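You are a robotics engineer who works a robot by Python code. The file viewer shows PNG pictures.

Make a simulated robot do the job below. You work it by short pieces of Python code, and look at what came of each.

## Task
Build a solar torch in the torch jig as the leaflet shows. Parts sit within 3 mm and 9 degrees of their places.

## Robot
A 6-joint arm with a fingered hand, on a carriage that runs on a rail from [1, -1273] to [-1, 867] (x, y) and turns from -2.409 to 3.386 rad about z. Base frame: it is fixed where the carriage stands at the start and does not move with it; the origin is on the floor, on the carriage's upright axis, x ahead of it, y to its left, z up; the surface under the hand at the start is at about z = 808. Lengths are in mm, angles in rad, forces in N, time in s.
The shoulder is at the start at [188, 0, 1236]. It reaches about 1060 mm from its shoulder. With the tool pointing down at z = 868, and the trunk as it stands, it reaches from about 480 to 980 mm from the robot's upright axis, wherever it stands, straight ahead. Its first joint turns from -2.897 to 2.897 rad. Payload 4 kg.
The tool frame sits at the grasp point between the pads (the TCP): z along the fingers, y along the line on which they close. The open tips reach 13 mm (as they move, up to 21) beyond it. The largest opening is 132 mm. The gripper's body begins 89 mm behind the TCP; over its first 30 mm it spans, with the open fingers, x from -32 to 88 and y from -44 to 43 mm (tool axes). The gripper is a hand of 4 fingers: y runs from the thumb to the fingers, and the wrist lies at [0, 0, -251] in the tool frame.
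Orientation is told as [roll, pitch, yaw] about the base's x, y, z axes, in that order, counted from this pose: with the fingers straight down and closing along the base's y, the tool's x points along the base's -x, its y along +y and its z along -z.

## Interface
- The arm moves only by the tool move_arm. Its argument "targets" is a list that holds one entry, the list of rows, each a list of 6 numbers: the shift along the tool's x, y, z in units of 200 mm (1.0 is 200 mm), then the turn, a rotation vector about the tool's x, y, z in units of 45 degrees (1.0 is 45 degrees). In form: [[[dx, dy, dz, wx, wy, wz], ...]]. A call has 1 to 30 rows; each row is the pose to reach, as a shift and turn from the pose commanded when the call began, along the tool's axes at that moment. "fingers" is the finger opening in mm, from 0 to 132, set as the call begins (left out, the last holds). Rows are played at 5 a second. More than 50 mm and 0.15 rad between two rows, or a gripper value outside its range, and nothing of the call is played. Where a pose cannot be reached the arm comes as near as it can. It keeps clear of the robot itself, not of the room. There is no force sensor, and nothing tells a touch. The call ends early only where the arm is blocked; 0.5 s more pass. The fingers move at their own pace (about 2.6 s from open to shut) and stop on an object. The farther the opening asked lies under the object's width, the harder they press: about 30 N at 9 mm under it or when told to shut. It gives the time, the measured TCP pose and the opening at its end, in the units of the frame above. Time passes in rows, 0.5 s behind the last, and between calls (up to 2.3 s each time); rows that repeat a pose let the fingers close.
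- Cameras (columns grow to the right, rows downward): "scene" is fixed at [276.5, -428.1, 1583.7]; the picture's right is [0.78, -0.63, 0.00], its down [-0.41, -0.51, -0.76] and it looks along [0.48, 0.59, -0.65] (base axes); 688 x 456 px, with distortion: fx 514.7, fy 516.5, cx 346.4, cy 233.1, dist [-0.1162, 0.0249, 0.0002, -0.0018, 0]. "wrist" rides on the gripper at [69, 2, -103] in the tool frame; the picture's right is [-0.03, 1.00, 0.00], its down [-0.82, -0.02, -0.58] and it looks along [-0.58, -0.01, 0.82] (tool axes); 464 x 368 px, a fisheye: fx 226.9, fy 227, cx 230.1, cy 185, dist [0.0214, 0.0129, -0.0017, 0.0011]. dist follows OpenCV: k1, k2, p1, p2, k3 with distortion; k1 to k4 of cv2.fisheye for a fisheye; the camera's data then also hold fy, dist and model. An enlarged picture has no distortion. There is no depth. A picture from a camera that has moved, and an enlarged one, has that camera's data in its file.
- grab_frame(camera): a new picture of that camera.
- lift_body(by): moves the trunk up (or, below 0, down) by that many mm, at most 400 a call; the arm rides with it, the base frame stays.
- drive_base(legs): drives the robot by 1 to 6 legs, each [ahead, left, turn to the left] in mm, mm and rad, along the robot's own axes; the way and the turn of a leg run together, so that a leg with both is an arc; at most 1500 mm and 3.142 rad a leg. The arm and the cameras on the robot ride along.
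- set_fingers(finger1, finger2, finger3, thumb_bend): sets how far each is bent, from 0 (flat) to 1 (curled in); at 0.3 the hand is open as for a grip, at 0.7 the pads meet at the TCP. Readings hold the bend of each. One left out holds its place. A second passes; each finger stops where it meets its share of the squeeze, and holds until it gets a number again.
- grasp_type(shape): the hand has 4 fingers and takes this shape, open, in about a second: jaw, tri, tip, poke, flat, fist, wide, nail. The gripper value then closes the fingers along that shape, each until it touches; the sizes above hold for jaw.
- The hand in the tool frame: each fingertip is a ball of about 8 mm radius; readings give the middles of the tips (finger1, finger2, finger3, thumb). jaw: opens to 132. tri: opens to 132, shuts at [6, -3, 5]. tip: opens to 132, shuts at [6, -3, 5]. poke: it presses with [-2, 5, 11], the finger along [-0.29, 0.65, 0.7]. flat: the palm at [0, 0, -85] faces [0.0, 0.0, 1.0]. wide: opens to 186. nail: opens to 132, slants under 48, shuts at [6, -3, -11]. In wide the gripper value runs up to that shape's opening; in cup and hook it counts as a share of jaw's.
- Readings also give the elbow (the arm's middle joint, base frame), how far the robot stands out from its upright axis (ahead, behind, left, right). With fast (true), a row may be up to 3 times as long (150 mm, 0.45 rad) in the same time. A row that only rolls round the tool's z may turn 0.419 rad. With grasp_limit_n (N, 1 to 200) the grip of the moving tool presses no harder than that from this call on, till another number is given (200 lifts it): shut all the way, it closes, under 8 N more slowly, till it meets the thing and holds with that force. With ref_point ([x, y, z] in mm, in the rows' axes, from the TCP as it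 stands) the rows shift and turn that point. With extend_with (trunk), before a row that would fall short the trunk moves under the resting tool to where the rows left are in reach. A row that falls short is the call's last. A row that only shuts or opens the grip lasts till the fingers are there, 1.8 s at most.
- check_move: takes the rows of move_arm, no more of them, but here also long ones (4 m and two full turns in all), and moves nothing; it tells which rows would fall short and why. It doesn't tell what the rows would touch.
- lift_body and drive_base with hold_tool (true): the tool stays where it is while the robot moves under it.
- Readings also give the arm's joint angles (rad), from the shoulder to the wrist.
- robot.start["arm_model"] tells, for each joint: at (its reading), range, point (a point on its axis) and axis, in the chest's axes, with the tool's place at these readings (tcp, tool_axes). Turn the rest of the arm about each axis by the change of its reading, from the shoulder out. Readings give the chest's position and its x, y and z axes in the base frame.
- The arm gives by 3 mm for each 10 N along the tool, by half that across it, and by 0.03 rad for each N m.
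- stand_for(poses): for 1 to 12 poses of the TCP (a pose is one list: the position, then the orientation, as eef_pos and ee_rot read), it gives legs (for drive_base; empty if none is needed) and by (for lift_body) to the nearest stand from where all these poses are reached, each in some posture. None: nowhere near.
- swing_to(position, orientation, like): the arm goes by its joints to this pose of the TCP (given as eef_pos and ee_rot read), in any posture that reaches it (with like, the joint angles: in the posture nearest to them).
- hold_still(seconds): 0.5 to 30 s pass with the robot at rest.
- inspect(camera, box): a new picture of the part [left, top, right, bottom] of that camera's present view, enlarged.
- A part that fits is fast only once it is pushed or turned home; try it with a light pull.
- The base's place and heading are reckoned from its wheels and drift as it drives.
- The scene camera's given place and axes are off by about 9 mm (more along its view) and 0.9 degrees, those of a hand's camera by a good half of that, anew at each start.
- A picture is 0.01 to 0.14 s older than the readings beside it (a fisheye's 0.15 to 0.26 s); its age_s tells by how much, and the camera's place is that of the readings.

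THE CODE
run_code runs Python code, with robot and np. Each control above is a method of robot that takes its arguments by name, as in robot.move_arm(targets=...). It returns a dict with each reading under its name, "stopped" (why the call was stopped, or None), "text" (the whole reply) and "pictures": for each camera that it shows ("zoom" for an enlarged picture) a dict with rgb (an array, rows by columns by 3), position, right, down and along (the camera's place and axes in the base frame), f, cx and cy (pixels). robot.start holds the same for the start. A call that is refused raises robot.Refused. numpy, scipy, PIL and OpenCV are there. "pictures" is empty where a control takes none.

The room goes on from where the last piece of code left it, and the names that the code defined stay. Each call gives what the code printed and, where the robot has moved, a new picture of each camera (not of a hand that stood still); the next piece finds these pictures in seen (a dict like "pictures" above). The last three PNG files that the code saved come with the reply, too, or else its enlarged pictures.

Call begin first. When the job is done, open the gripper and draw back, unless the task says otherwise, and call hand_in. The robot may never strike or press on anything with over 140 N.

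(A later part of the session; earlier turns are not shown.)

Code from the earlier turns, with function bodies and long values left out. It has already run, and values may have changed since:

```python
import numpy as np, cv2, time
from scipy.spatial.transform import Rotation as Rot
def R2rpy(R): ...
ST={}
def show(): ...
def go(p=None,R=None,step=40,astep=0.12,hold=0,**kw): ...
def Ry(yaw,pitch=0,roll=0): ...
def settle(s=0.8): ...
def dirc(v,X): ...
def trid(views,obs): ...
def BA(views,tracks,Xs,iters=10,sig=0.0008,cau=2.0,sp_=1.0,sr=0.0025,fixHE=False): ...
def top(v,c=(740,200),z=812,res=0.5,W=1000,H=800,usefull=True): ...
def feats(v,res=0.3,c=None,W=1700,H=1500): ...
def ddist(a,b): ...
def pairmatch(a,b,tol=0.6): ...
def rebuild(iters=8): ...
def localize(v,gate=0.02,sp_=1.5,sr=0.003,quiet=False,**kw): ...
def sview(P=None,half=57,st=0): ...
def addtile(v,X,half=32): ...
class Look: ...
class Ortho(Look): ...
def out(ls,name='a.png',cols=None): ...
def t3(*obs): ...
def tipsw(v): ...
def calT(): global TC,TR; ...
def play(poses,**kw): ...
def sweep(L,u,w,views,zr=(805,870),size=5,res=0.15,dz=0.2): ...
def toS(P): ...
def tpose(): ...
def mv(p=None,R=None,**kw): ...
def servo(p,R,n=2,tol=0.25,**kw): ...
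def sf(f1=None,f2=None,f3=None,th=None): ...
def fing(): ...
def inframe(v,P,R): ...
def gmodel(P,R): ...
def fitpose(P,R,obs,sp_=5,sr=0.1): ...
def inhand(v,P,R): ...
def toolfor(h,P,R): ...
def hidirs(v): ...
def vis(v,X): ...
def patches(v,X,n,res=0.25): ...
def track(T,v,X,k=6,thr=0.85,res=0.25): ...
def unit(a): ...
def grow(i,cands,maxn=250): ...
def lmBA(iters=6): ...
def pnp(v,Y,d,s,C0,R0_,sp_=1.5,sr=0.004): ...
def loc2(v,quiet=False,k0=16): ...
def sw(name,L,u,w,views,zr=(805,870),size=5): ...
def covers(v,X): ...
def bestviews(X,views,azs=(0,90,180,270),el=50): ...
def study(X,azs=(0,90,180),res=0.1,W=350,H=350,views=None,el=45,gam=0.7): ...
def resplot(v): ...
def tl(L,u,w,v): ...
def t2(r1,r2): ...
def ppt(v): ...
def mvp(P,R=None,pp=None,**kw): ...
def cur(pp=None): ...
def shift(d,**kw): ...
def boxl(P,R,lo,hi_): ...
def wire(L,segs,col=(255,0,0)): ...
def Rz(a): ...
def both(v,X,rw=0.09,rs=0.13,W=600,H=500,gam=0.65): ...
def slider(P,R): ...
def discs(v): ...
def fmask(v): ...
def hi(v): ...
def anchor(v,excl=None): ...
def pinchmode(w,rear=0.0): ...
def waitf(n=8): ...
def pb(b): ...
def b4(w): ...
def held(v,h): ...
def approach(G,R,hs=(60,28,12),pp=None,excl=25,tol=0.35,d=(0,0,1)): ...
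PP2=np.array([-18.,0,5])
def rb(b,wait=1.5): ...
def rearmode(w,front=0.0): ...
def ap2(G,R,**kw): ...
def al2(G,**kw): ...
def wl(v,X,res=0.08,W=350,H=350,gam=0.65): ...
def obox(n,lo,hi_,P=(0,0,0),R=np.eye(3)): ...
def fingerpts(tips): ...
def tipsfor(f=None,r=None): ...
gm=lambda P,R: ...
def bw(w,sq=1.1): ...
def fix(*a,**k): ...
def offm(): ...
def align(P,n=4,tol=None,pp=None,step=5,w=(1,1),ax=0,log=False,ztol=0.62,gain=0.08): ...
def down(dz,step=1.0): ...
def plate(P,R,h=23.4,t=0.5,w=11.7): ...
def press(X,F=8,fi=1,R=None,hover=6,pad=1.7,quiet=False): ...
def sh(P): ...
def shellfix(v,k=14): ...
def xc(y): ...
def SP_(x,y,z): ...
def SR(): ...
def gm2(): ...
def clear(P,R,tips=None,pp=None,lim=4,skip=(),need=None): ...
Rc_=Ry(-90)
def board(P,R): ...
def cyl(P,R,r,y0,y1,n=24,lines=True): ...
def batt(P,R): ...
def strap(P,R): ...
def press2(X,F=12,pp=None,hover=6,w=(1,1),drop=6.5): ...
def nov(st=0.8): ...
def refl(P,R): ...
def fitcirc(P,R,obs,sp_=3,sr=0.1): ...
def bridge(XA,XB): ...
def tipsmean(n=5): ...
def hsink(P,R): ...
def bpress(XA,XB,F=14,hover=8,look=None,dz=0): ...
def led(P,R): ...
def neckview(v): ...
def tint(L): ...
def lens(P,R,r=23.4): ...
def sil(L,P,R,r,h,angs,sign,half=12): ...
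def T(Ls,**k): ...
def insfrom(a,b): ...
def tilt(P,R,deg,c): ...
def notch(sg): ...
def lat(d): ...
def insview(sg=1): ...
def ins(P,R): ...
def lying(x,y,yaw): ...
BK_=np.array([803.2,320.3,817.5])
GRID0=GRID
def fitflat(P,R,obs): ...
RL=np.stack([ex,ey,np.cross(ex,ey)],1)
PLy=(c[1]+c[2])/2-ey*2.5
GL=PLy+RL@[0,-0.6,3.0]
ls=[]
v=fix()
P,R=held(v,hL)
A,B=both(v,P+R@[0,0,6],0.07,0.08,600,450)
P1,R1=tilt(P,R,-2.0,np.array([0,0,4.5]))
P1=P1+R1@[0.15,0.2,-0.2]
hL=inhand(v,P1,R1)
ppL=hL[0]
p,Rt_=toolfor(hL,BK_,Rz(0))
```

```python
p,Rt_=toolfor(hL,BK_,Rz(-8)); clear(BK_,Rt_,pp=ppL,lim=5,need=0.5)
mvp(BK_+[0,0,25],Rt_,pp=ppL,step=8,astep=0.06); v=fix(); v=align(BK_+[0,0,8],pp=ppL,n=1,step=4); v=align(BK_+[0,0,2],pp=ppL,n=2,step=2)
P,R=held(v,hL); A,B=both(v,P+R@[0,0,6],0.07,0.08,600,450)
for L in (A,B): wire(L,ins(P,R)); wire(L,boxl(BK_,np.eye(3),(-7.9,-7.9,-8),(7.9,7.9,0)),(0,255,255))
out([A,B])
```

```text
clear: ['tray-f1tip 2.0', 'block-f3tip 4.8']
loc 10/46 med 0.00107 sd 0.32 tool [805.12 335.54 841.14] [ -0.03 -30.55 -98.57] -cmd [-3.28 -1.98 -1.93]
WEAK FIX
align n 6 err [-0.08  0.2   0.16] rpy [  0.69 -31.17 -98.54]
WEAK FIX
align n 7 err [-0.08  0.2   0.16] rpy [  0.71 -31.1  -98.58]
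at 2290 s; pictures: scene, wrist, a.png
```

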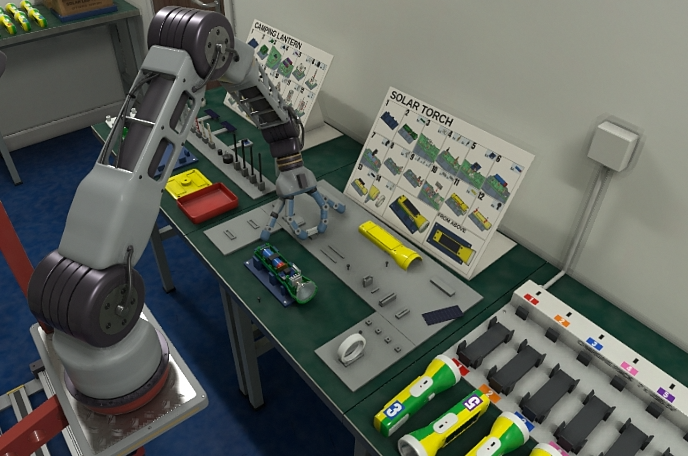

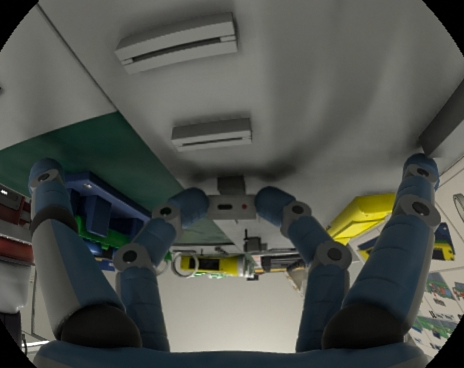

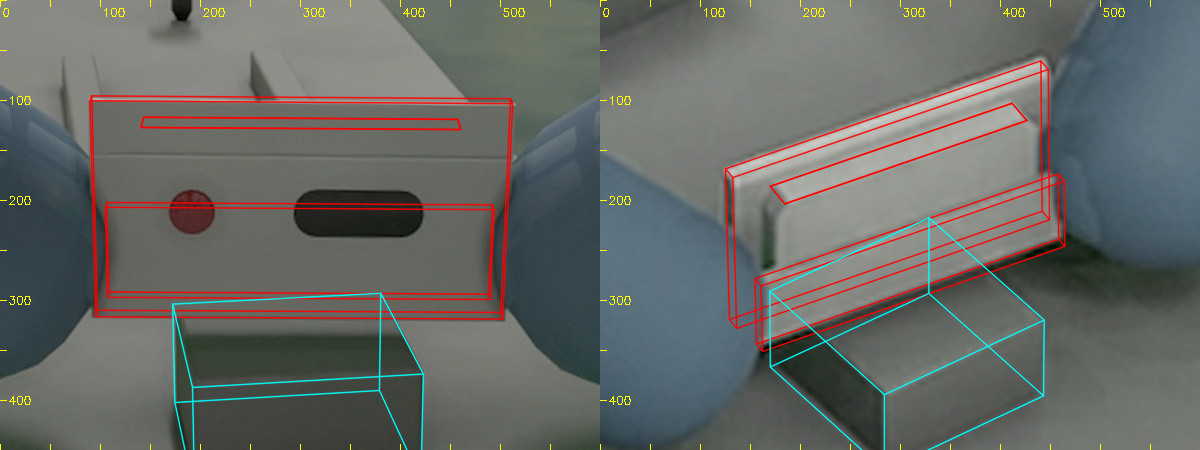

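```python
go(ST['cp']+[0,0,-2.3],step=0.7); v=nov(); P,R=held(v,hL); A=wire(Look(sview([P]),BK_+[0,0,6],0.08,450,400),ins(P,R))
rb(0.615); rb(0.59); B=wire(Look(sview([P]),BK_+[0,0,6],0.08,450,400),ins(P,R))
shift([0,6,35],step=5); mvp(BK_+[0,0,60],Rc_,pp=PP2,step=10); v1=fix(); addtile(v1,BK_+[0,0,8],32); mvp(BK_+[0,0,55],Ry(-188),pp=PP2); rb(0.655); waitf(); v=fix(); PA,RA=BK_+[0,0,0],Rz(-8); C,D=both(v,BK_+[0,0,8],0.07,0.08,450,450); E=Look(v1,BK_+[0,0,8],0.075,450,450)
for L in (C,D,E): wire(L,ins(PA,RA))
out([A,B],'b.png'); out([C,D,E])
```

```text
tips [[17.8, 103.9, -14.4], [-17.5, 22.7, 6.1], [-18.9, -23.3, 6.1], [18.0, -104.1, -12.6]] bend [0.0, 0.61, 0.61, 0.16] open 192.8
tips [[17.8, 103.9, -14.4], [-17.8, 25.1, 4.8], [-18.0, -25.8, 5.1], [17.6, -104.0, -14.1]] bend [0.0, 0.6, 0.59, 0.14] open 192.8
loc 96/321 med 0.00025 sd 0.04 tool [803.73 340.07 882.12] [  0.2   -0.27 -89.97] -cmd [-2.75 -0.22 -2.31]
tips [[17.8, 103.9, -14.4], [-18.5, 16.9, 4.9], [-18.7, -16.4, 5.1], [17.6, -103.7, -13.5]] bend [0.0, 0.65, 0.65, 0.17] open 191.6
loc 46/315 med 0.00081 sd 0.07 tool [820.91 318.47 877.8 ] [  0.2   -0.04 172.01] -cmd [-2.86  0.46 -2.01]
at 2309 s; pictures: scene, wrist, b.png, a.png
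```

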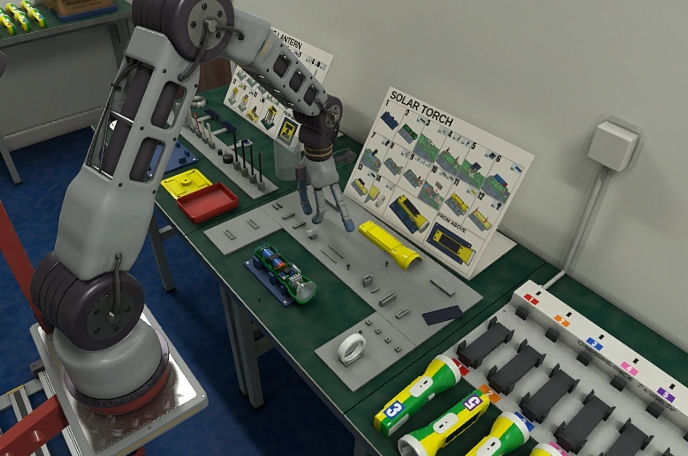

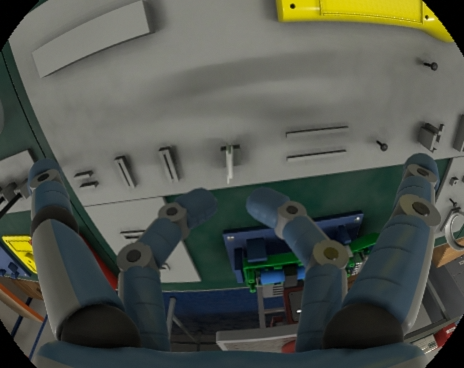

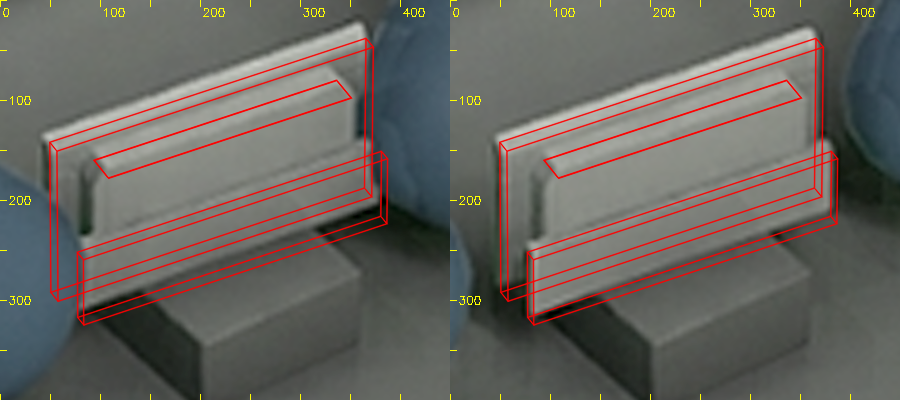

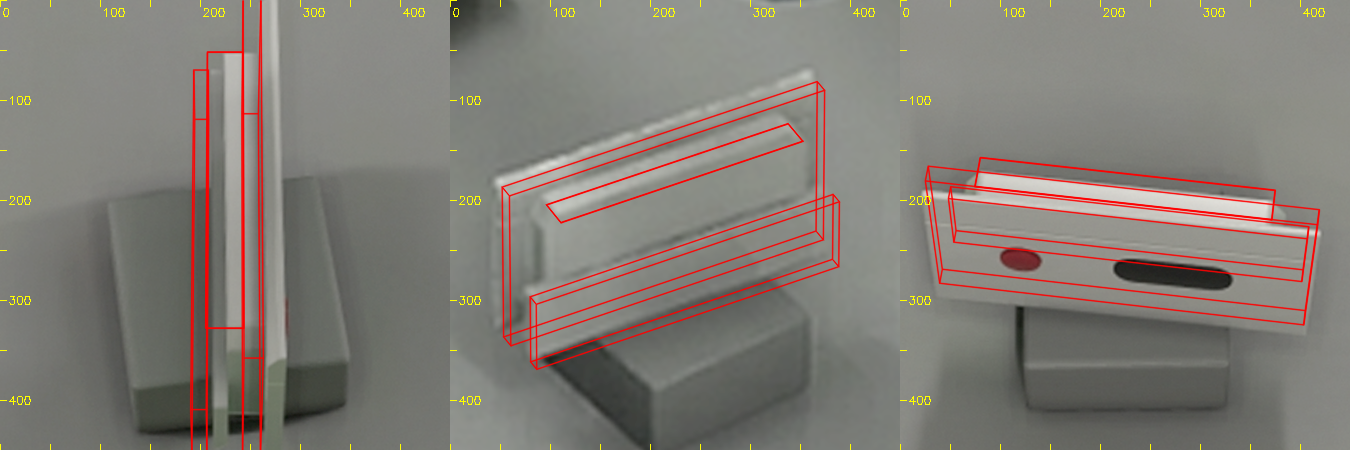

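```python
PA,RA=fitflat(PA,RA,[(E,(14.3,2.5,15.7),(21,192)),(E,(-14.3,2.5,15.7),(420,231)),(E,(14.3,2.5,0),(35,299)),(E,(-14.3,2.5,0),(406,334)),(C,(14.3,2.5,15.7),(286,358))])
ya=np.degrees(np.arctan2(RA[1,0],RA[0,0])); print(PA,ya)
GA=PA+RA@[0,0.62,10.8]; Rg=Ry(ya-180); anchor(v,(GA,25)); clear(GA,Rg,pp=PP2,need=1)
v=ap2(GA,Rg,hs=(25,12)); v=al2(GA,w=(0.5,1),ax=ya,step=3); print('in part frame',RA.T@(cur(PP2)-GA)); ls=[]
for b in (0.676,0.689,0.702):
    rb(b); v=nov(0); ls.append(wire(wl(v,PA+[0,0,9],0.08,300,450),ins(PA,RA)))
v=fix(quiet=True); hi_=inhand(v,PA,RA); shift([0,0,3],step=0.7); v=fix(quiet=True); P,R=held(v,hi_); A,B=both(v,P+[0,0,9],0.08,0.085,450,450)
for L in (A,B): wire(L,ins(P,R))
out(ls); out([A,B],'b.png')
```

```text
flat fit [0.13 1.02 1.34] res [ 0.3  3.8 -1.1  1.2  1.  -1.  -1.3 -1.4 -2.1 -0.8]
[803.33 321.32 817.5 ] -6.663118538169657
clear: ok
align n 37 err [ 0.27 -0.38 -0.14] rpy [ -0.01   0.16 173.52]
align n 21 err [-0.05  0.3   0.1 ] rpy [ -0.03   0.15 173.56]
in part frame [-0.09  0.3   0.1 ]
tips [[17.8, 103.9, -14.4], [-18.1, 12.3, 5.1], [-17.4, -13.2, 4.9], [18.2, -104.6, -14.1]] bend [0.0, 0.67, 0.67, 0.15] open 193.7
tips [[17.8, 103.9, -14.4], [-18.4, 10.9, 4.6], [-17.6, -11.4, 5.0], [18.2, -104.6, -14.1]] bend [0.0, 0.69, 0.68, 0.16] open 193.7
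tips [[17.8, 103.9, -14.4], [-17.6, 8.4, 4.6], [-18.2, -8.7, 5.8], [18.2, -104.6, -14.1]] bend [0.0, 0.69, 0.69, 0.16] open 193.7
at 2325 s; pictures: scene, wrist, a.png, b.png
```

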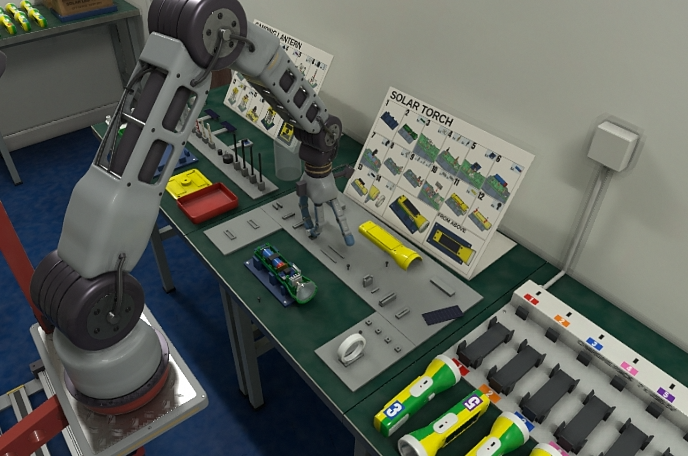

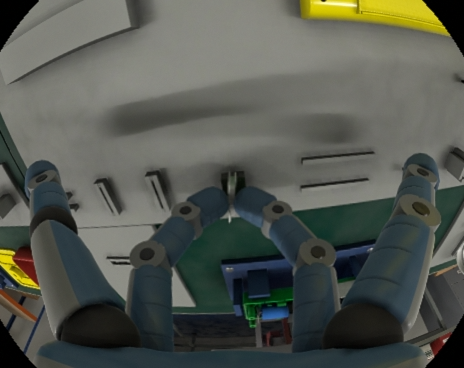

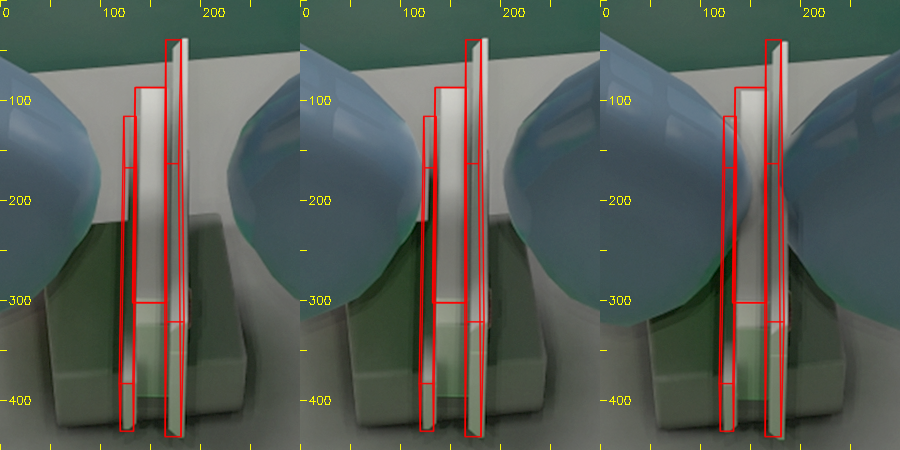

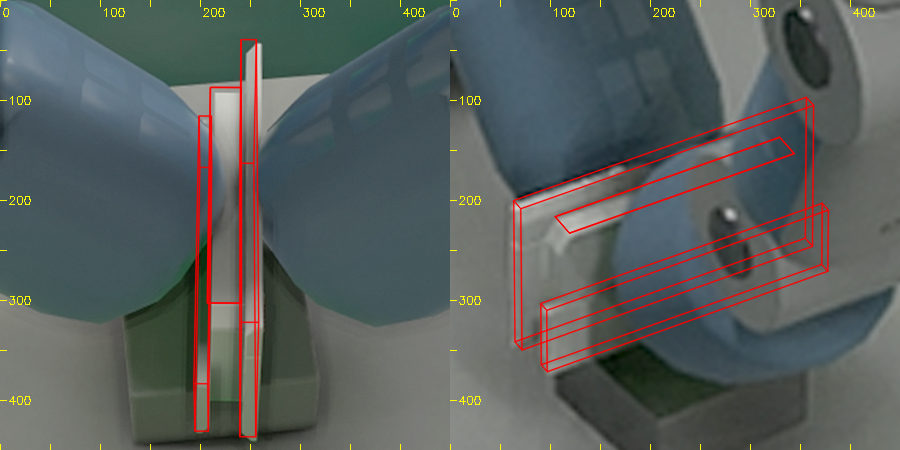

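```python
hi_=inhand(v,P+R@[0,0.35,-0.35],R); ppi=hi_[0]
def tgtA(z,deg=9): return SP_(-19.25,223.9,z),SR()@Rz(90)@Rot.from_euler('x',-deg,degrees=True).as_matrix()
TA,RTA=tgtA(842.4); _,Rt_=toolfor(hi_,TA,RTA); print(np.degrees(R2rpy(Rt_)),RTA[:,2]); clear(TA,Rt_,pp=ppi,lim=4)
shift([0,0,70],step=15); mvp([740,270,895],Ry(-90),pp=ppi,step=15,astep=0.1); mvp(TA+[0,0,50],Rt_,pp=ppi,step=15); v=fix(); shellfix(v); TA,RTA=tgtA(842.4); anchor(v,(TA,30))
v=align(TA+[0,0,22],pp=ppi,n=1,step=8); shellfix(v); TA,RTA=tgtA(842.4); anchor(v,(TA,30)); v=align(TA+[0,0,6],pp=ppi,n=3,step=4); P,R=held(v,hi_); print(np.degrees(Rot.from_matrix(R@RTA.T).as_rotvec()))
def notch(sg): return [[SP_(sg*x,y,z) for y,z in ((205,845.5),(211.75,845.5),(211.75,839.8),(236.1,839.8),(236.1,845.5),(243,845.5))] for x in (18.7,20.35)]
A,B=both(v,P+[0,0,3],0.06,0.07,680,620)
for L in (A,B): wire(L,ins(P,R)); wire(L,notch(-1),(0,255,255))
out([A,B])
```

```text
[  9.01   0.12 -90.3 ] [-0.16  0.    0.99]
clear: ['sh_postF--f2tip 2.7', 'sh_boss1--f2tip 3.8', 'sh_board-f2tip 1.9', 'sh_cube-f2tip -2.9', 'sh_usb-f2tip -1.0']
loc 107/386 med 0.00061 sd 0.04 tool [649.31 242.1  908.31] [  8.65   0.34 -90.27] -cmd [-1.01  1.46 -2.02]
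shell: too few 5
align n 74 err [-0.04 -1.56  0.43] rpy [  8.55   0.45 -90.27]
shell: too few 5
align n 63 err [-0.49 -0.11 -0.04] rpy [  8.55   0.45 -90.28]
[0.34 0.47 0.02]
at 2338 s; pictures: scene, wrist, a.png
```

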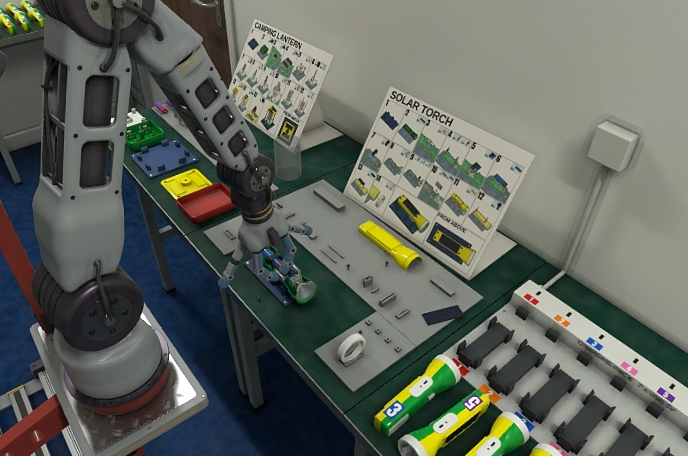

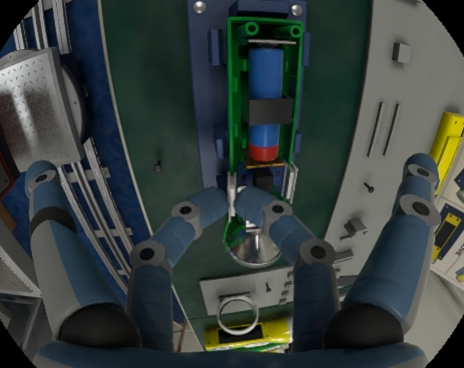

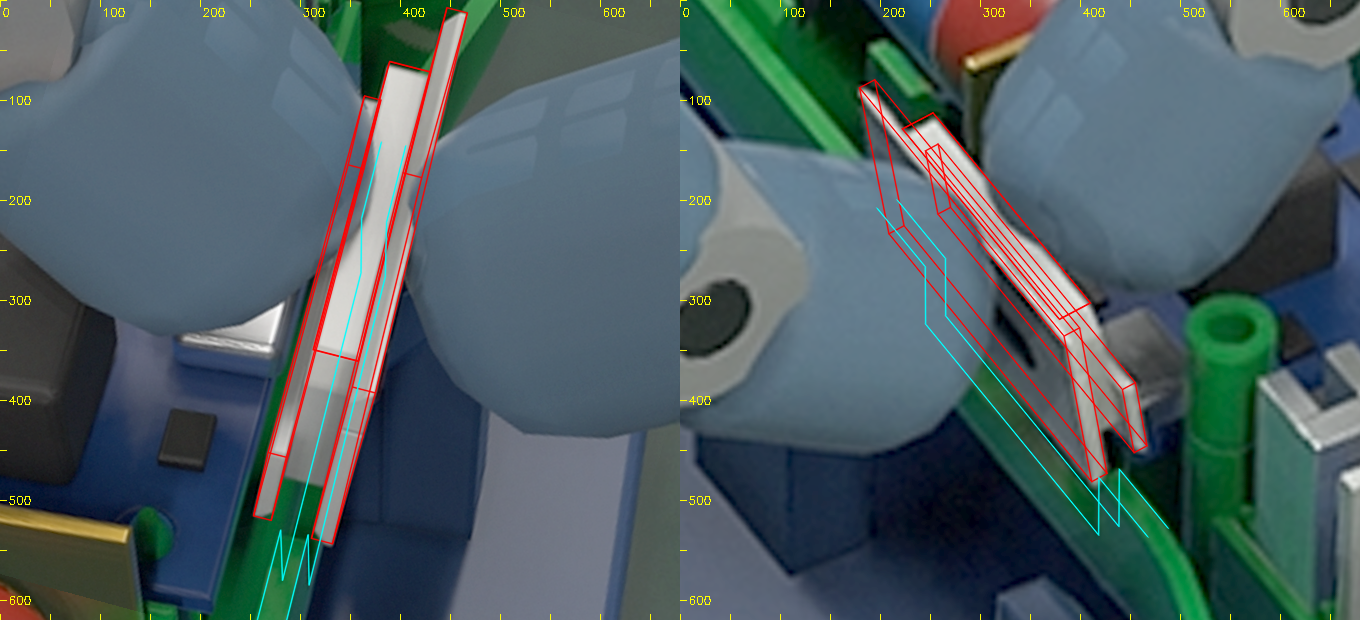

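```python
import inspect as _i, os
src=open('lib.py').read()
import re
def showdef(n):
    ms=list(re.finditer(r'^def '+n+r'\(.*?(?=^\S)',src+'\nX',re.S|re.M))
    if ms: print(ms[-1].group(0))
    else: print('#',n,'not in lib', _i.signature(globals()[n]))
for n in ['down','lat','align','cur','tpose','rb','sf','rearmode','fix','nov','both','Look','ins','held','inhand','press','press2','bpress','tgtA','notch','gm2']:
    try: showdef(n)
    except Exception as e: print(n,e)
```

```text
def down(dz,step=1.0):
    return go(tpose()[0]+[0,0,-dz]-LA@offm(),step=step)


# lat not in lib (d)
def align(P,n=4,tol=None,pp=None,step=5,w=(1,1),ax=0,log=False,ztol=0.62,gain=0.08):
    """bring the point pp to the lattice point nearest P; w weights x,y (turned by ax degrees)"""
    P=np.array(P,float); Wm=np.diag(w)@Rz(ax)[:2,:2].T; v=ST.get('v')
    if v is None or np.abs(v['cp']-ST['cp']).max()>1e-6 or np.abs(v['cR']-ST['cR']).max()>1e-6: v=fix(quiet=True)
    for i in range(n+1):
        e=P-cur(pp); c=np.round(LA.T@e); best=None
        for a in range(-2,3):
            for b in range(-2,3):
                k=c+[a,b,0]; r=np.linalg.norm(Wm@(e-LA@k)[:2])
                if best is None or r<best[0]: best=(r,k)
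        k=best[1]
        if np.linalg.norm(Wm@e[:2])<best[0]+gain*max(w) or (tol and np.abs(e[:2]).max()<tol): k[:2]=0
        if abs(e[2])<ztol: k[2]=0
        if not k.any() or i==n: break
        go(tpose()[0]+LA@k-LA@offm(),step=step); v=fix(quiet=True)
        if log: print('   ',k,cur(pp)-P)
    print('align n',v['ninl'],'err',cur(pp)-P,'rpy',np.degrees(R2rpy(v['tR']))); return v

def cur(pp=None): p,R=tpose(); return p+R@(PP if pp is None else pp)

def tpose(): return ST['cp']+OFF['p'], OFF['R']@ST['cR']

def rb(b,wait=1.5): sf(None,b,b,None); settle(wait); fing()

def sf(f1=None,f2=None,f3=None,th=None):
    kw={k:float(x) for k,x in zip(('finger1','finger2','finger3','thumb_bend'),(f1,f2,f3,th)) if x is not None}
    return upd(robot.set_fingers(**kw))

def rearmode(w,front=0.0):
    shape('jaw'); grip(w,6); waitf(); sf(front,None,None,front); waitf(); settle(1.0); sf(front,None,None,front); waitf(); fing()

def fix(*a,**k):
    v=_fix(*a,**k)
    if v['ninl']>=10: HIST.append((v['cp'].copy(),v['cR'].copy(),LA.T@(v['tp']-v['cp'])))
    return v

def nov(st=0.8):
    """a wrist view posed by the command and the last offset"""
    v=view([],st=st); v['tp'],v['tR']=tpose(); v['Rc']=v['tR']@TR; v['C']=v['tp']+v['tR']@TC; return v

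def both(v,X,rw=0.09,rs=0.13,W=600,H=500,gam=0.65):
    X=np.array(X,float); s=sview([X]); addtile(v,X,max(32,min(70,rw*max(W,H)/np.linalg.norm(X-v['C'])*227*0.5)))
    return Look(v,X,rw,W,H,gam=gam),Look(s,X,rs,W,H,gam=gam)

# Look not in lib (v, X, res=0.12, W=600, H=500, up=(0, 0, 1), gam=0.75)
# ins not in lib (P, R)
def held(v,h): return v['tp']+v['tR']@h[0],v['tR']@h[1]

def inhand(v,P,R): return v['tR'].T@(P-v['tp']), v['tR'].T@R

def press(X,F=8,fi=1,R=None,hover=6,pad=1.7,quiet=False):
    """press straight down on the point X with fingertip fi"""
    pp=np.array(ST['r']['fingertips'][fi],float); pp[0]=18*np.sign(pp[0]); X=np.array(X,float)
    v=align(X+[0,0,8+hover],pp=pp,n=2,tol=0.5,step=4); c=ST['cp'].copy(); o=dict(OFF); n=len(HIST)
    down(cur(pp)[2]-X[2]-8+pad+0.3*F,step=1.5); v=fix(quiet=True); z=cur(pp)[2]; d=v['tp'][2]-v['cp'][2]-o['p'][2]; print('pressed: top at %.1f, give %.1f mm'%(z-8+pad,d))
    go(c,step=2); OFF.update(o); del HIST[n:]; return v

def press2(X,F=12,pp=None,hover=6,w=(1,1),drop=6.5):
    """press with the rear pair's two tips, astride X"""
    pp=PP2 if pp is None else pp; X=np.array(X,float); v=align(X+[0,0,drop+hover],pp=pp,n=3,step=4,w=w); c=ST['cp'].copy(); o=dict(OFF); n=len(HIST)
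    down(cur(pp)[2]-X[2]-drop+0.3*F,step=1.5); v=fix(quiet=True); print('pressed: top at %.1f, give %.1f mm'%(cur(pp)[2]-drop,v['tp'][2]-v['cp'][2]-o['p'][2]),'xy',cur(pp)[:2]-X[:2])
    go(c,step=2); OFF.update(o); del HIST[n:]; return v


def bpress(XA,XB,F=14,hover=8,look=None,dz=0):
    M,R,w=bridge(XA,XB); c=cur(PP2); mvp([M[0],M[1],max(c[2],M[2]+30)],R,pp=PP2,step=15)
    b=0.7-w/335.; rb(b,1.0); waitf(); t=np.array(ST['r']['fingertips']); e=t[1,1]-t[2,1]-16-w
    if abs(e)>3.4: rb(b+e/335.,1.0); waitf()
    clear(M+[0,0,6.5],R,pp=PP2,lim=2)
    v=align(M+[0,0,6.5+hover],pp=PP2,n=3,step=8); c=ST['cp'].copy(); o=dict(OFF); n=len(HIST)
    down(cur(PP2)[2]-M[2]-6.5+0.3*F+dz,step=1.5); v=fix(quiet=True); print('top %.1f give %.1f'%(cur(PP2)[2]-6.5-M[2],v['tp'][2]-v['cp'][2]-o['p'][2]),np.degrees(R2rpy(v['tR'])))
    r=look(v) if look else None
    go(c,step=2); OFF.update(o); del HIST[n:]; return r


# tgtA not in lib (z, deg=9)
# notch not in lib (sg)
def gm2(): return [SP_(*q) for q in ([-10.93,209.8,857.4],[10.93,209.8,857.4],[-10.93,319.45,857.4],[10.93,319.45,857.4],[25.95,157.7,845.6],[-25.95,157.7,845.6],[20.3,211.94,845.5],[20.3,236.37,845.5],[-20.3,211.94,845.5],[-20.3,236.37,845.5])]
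at 2338 s; pictures: none, as the robot has not moved
```

```python
show(); fing()
down(3)
v=fix(); P_,R_=held(v,hi_); print(P_, P_-TA, np.degrees(Rot.from_matrix(RTA.T@R_).as_rotvec()))
X=SP_(-20,223.9,847)
a,b=both(v,X,rw=0.07,rs=0.1,W=700,H=600)
a2=Look(v,X,0.07,700,600,gam=0.65); b2=Look(b.v if hasattr(b,'v') else v,X,0.1,700,600,gam=0.65)
wire(a2,ins(P_,R_)); wire(b2,ins(P_,R_))
out([a,b,a2,b2],'a.png',2)
```

```text
t 2338.3 pos [646.0, 243.7, 865.6] rot [0.153, 0.007, -1.576] open 193.6 cmd [648.01 240.84 866.61] [0.157, 0.007, -1.578] j [-0.133, 0.213, 0.0, 2.531, -0.059, 0.248, 0.194]
tips [[17.8, 103.9, -14.4], [-18.0, 9.1, 6.6], [-18.2, -8.7, 5.8], [18.2, -104.6, -14.1]] bend [0.0, 0.69, 0.69, 0.16] open 193.6
loc 64/233 med 0.00077 sd 0.04 tool [647.13 241.81 862.  ] [  8.55   0.45 -90.28] -cmd [-0.87  0.97 -1.6 ]
[650.12 224.04 845.49] [-0.21  0.37  3.09] [ 0.47 -0.33 -0.03]
at 2340 s; pictures: scene, wrist, a.png
```

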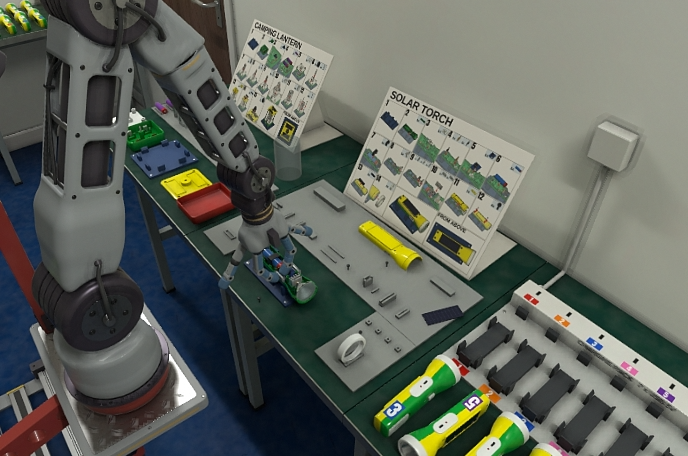

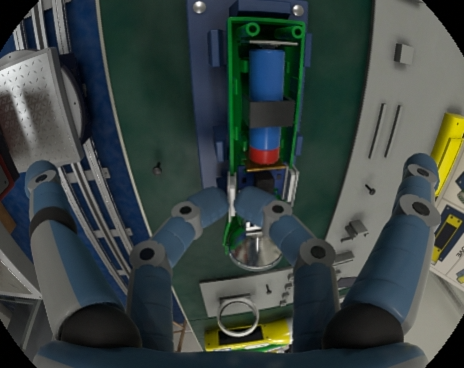

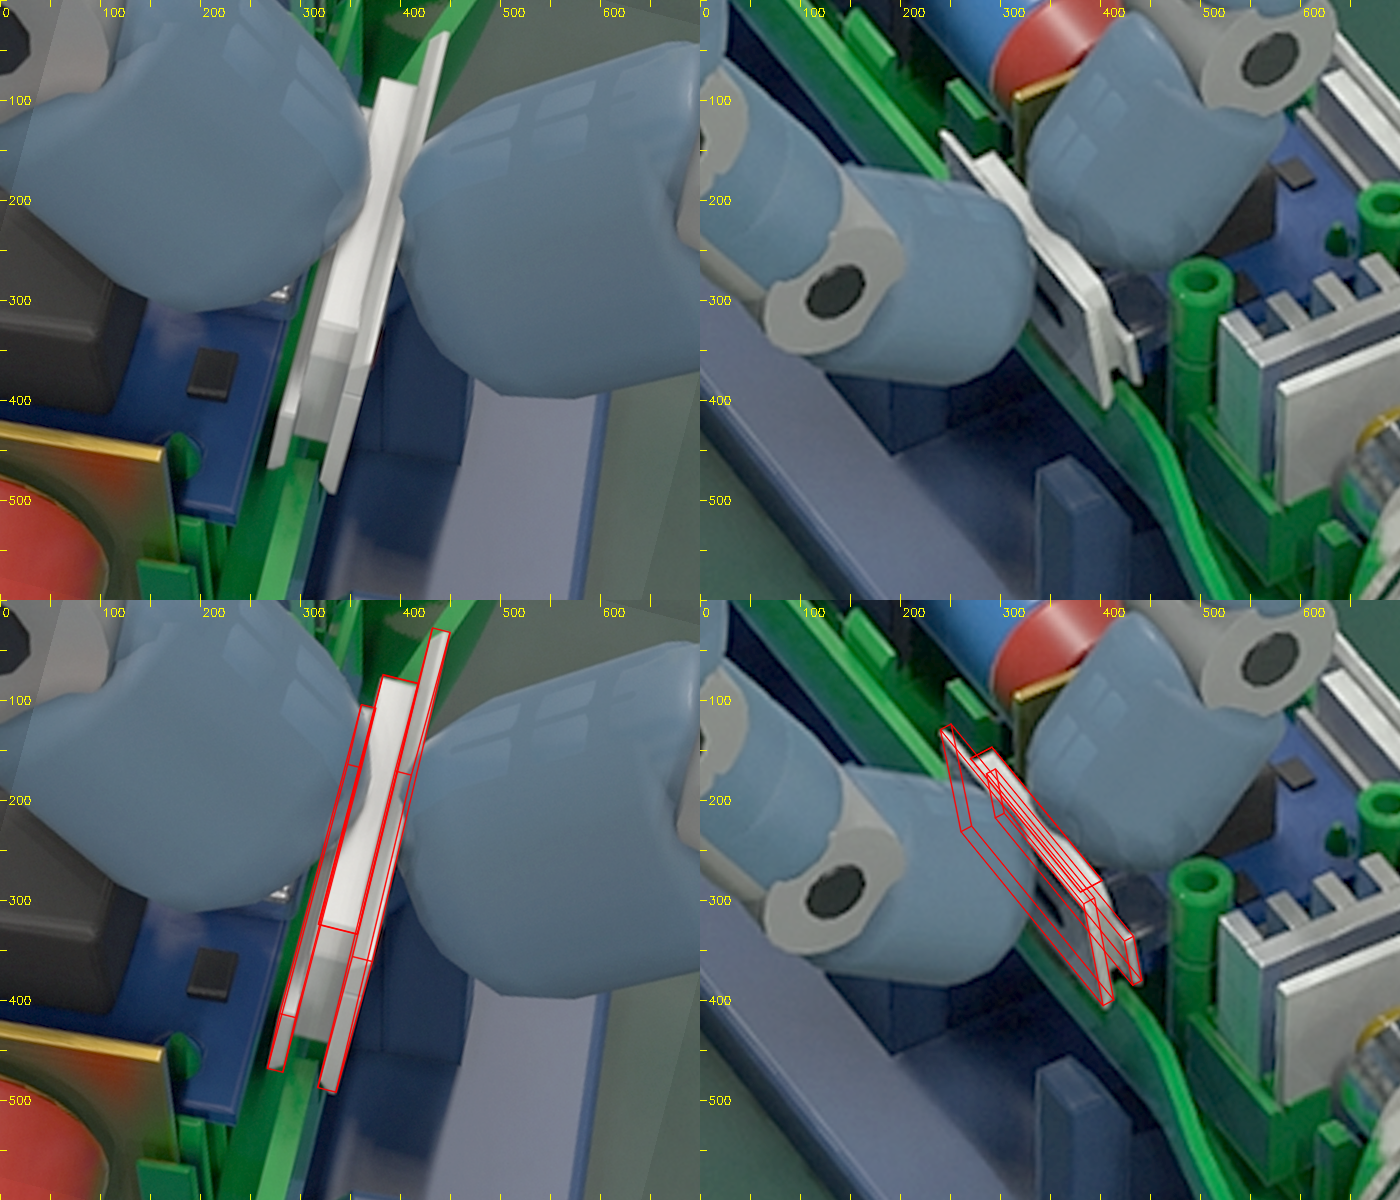

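```python
def look10(v):
    P_,R_=held(v,hi_); print(P_, P_-TA, np.degrees(Rot.from_matrix(RTA.T@R_).as_rotvec()))
    X=SP_(-20,223.9,847)
    a,b=both(v,X,rw=0.07,rs=0.1,W=700,H=600)
    a2=Look(v,X,0.07,700,600,gam=0.65); b2=Look(b.v,X,0.1,700,600,gam=0.65)
    wire(a2,ins(P_,R_)); wire(b2,ins(P_,R_))
    out([a,b,a2,b2],'a.png',2)
down(3); v=fix(); fing(); look10(v)
```

```text
loc 58/228 med 0.00076 sd 0.04 tool [647.17 241.85 859.32] [  8.54   0.44 -90.29] -cmd [-0.98  0.69 -1.42]
tips [[17.8, 103.9, -14.4], [-18.0, 9.1, 6.6], [-18.2, -8.7, 5.8], [18.2, -104.6, -14.1]] bend [0.0, 0.69, 0.69, 0.17] open 193.6
[650.16 224.08 842.81] [-0.17  0.41  0.41] [ 0.47 -0.32 -0.04]
at 2342 s; pictures: scene, wrist, a.png
```

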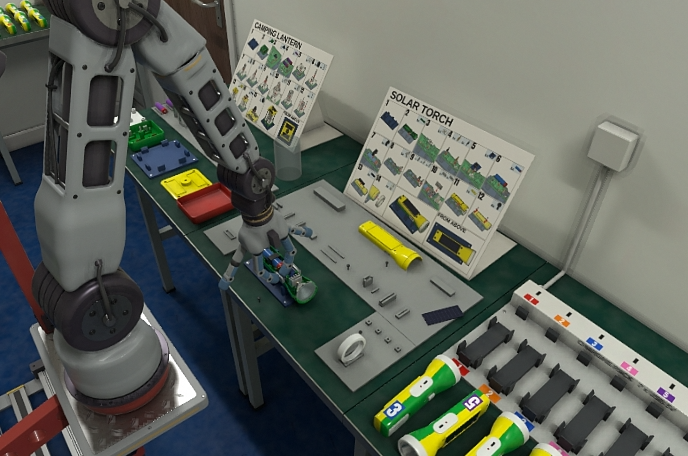

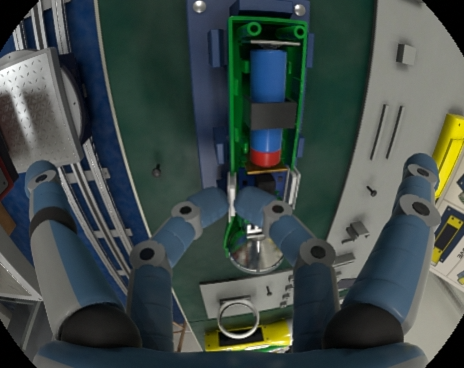

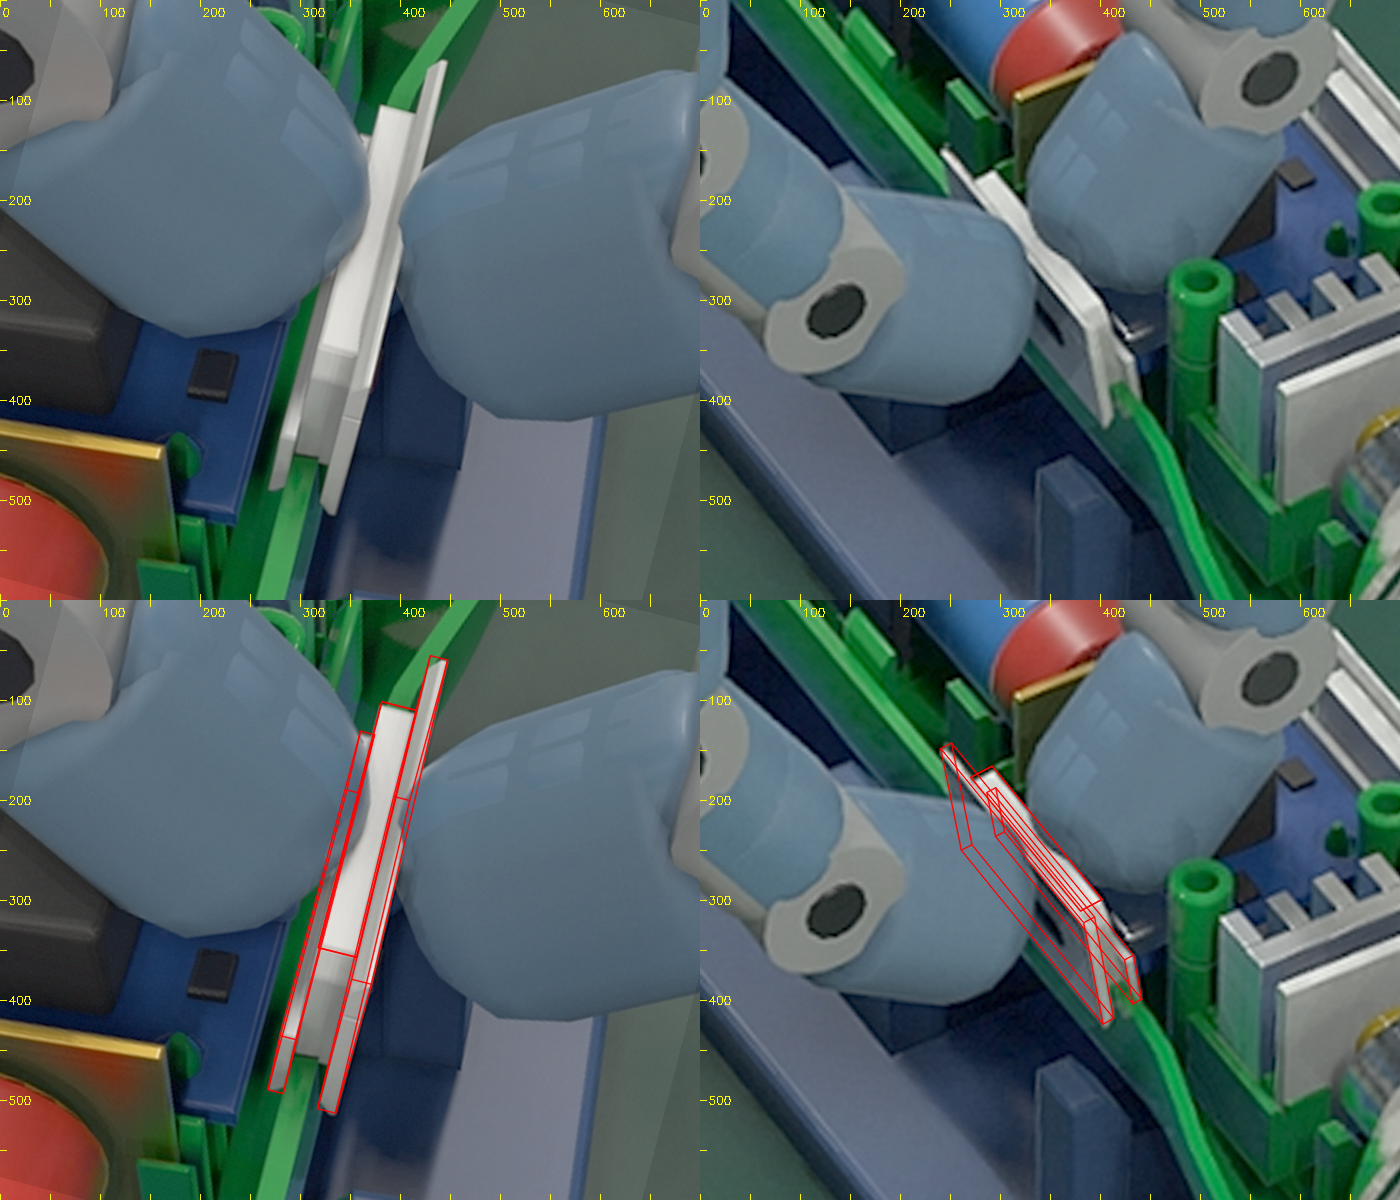

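```python
down(1); v=fix(); 
rb(0.688,1.0); rb(0.676,1.0); v=fix(); look10(v)
```

```text
loc 52/224 med 0.00068 sd 0.04 tool [647.16 241.86 858.33] [  8.53   0.45 -90.28] -cmd [-1.03  0.65 -1.69]
tips [[17.8, 103.9, -14.4], [-17.3, 9.8, 4.7], [-18.3, -11.2, 5.0], [18.9, -103.5, -12.9]] bend [0.0, 0.69, 0.68, 0.17] open 193.6
tips [[17.8, 103.9, -14.4], [-19.1, 12.4, 4.8], [-18.2, -13.3, 4.9], [18.9, -103.5, -12.9]] bend [0.0, 0.67, 0.67, 0.16] open 193.6
loc 57/224 med 0.00064 sd 0.03 tool [647.   241.76 858.63] [  8.53   0.47 -90.31] -cmd [-1.19  0.55 -1.39]
[649.97 223.99 842.11] [-0.35  0.33 -0.29] [ 0.49 -0.34 -0.07]
at 2348 s; pictures: scene, wrist, a.png
```

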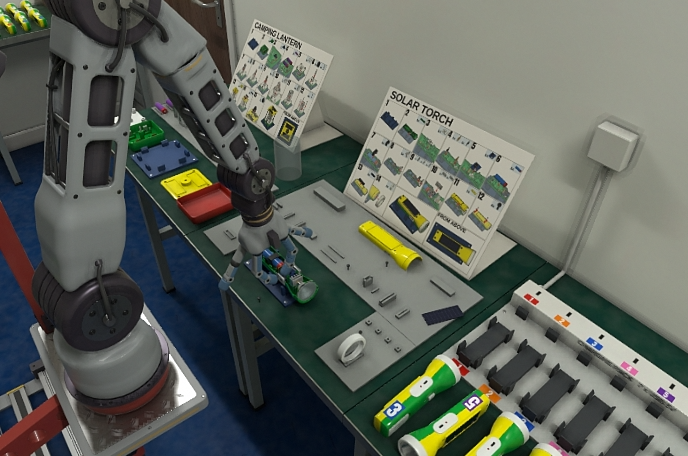

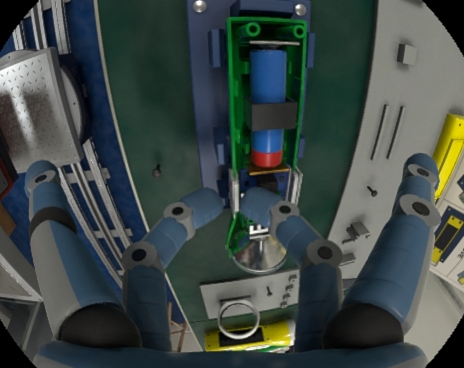

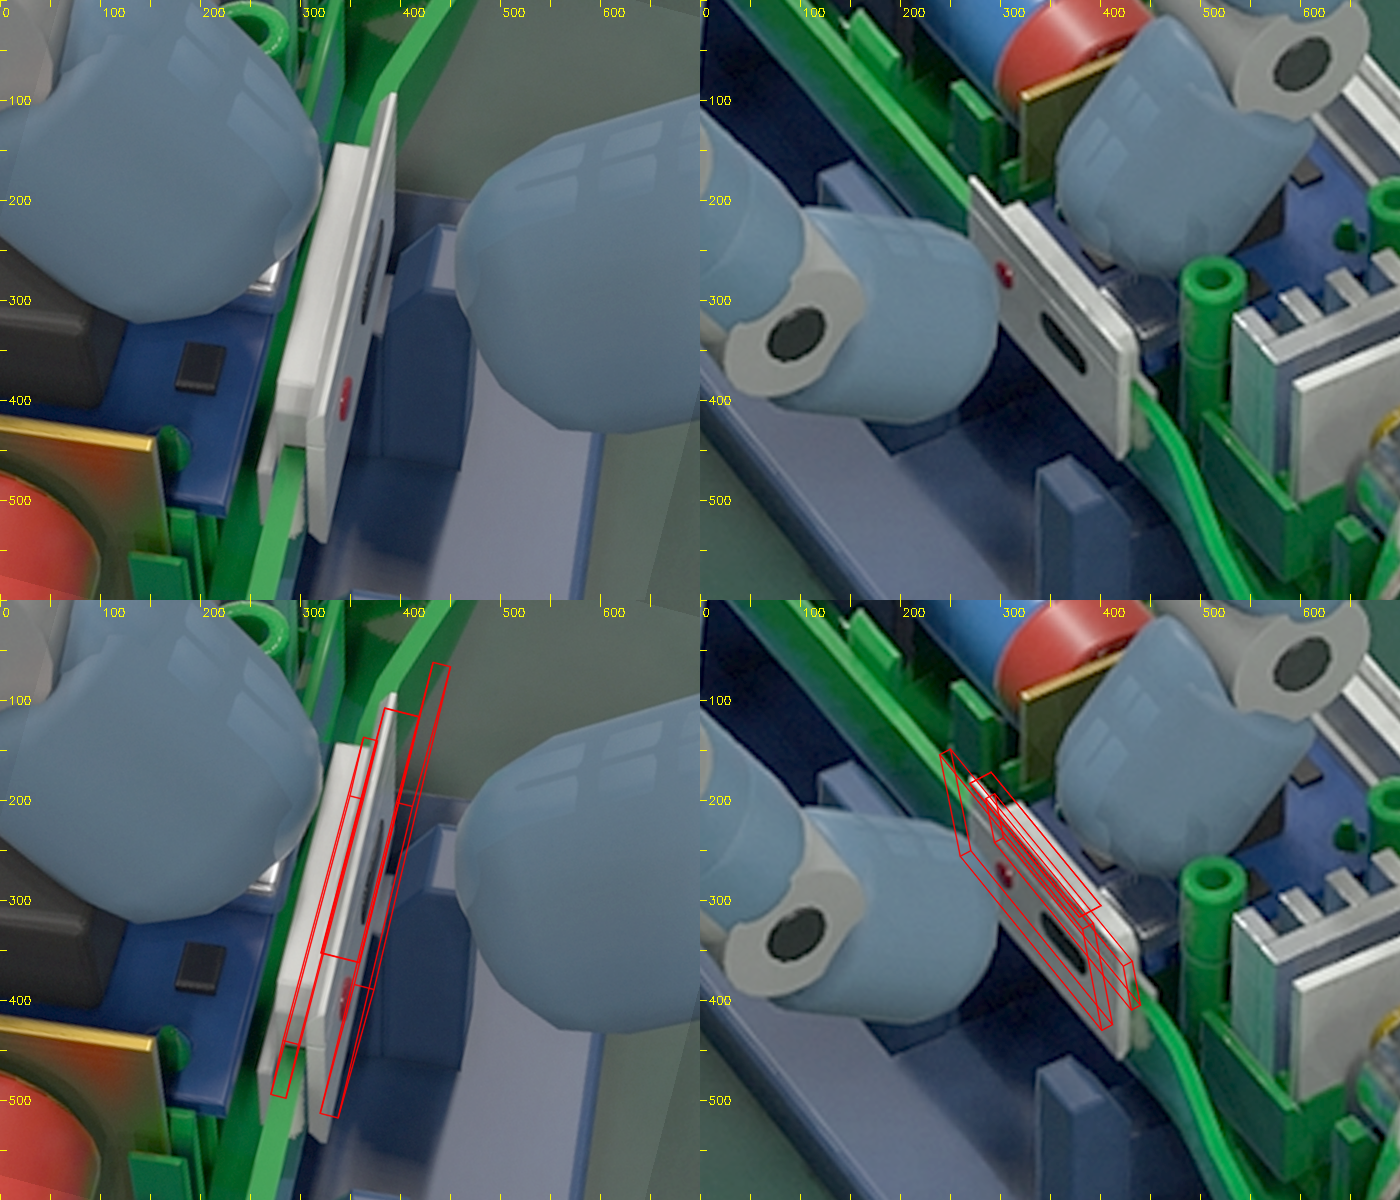

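```python
shift([0,0,14],step=3); shift([0,0,25],step=10)
mvp(SP_(0,223.9,895),Ry(-90.33),pp=PP2,step=15); v=fix(); shellfix(v)
PA,RA_=SP_(-19.5,223.9,837.0),tgtA(837,0)[1]
print(tgtA(837,0))
X=SP_(-20,223.9,847)
a,b=both(v,X,rw=0.07,rs=0.1,W=700,H=600)
a2=Look(v,X,0.07,700,600,gam=0.65); b2=Look(b.v,X,0.1,700,600,gam=0.65)
wire(a2,ins(*tgtA(837,0))); wire(b2,ins(*tgtA(837,0)))
out([a,b,a2,b2],'a.png',2)
```

```text
loc 161/372 med 0.00035 sd 0.03 tool [669.5  242.57 899.28] [  0.16  -0.13 -90.35] -cmd [-1.37  1.53 -2.12]
shell n 13 shift [ 1.05 -0.43] yaw 1.02 med 0.04
(array([651.26, 223.13, 837.  ]), array([[-0.01, -1.  ,  0.  ],
       [ 1.  , -0.01,  0.  ],
       [ 0.  ,  0.  ,  1.  ]]))
at 2352 s; pictures: scene, wrist, a.png
```

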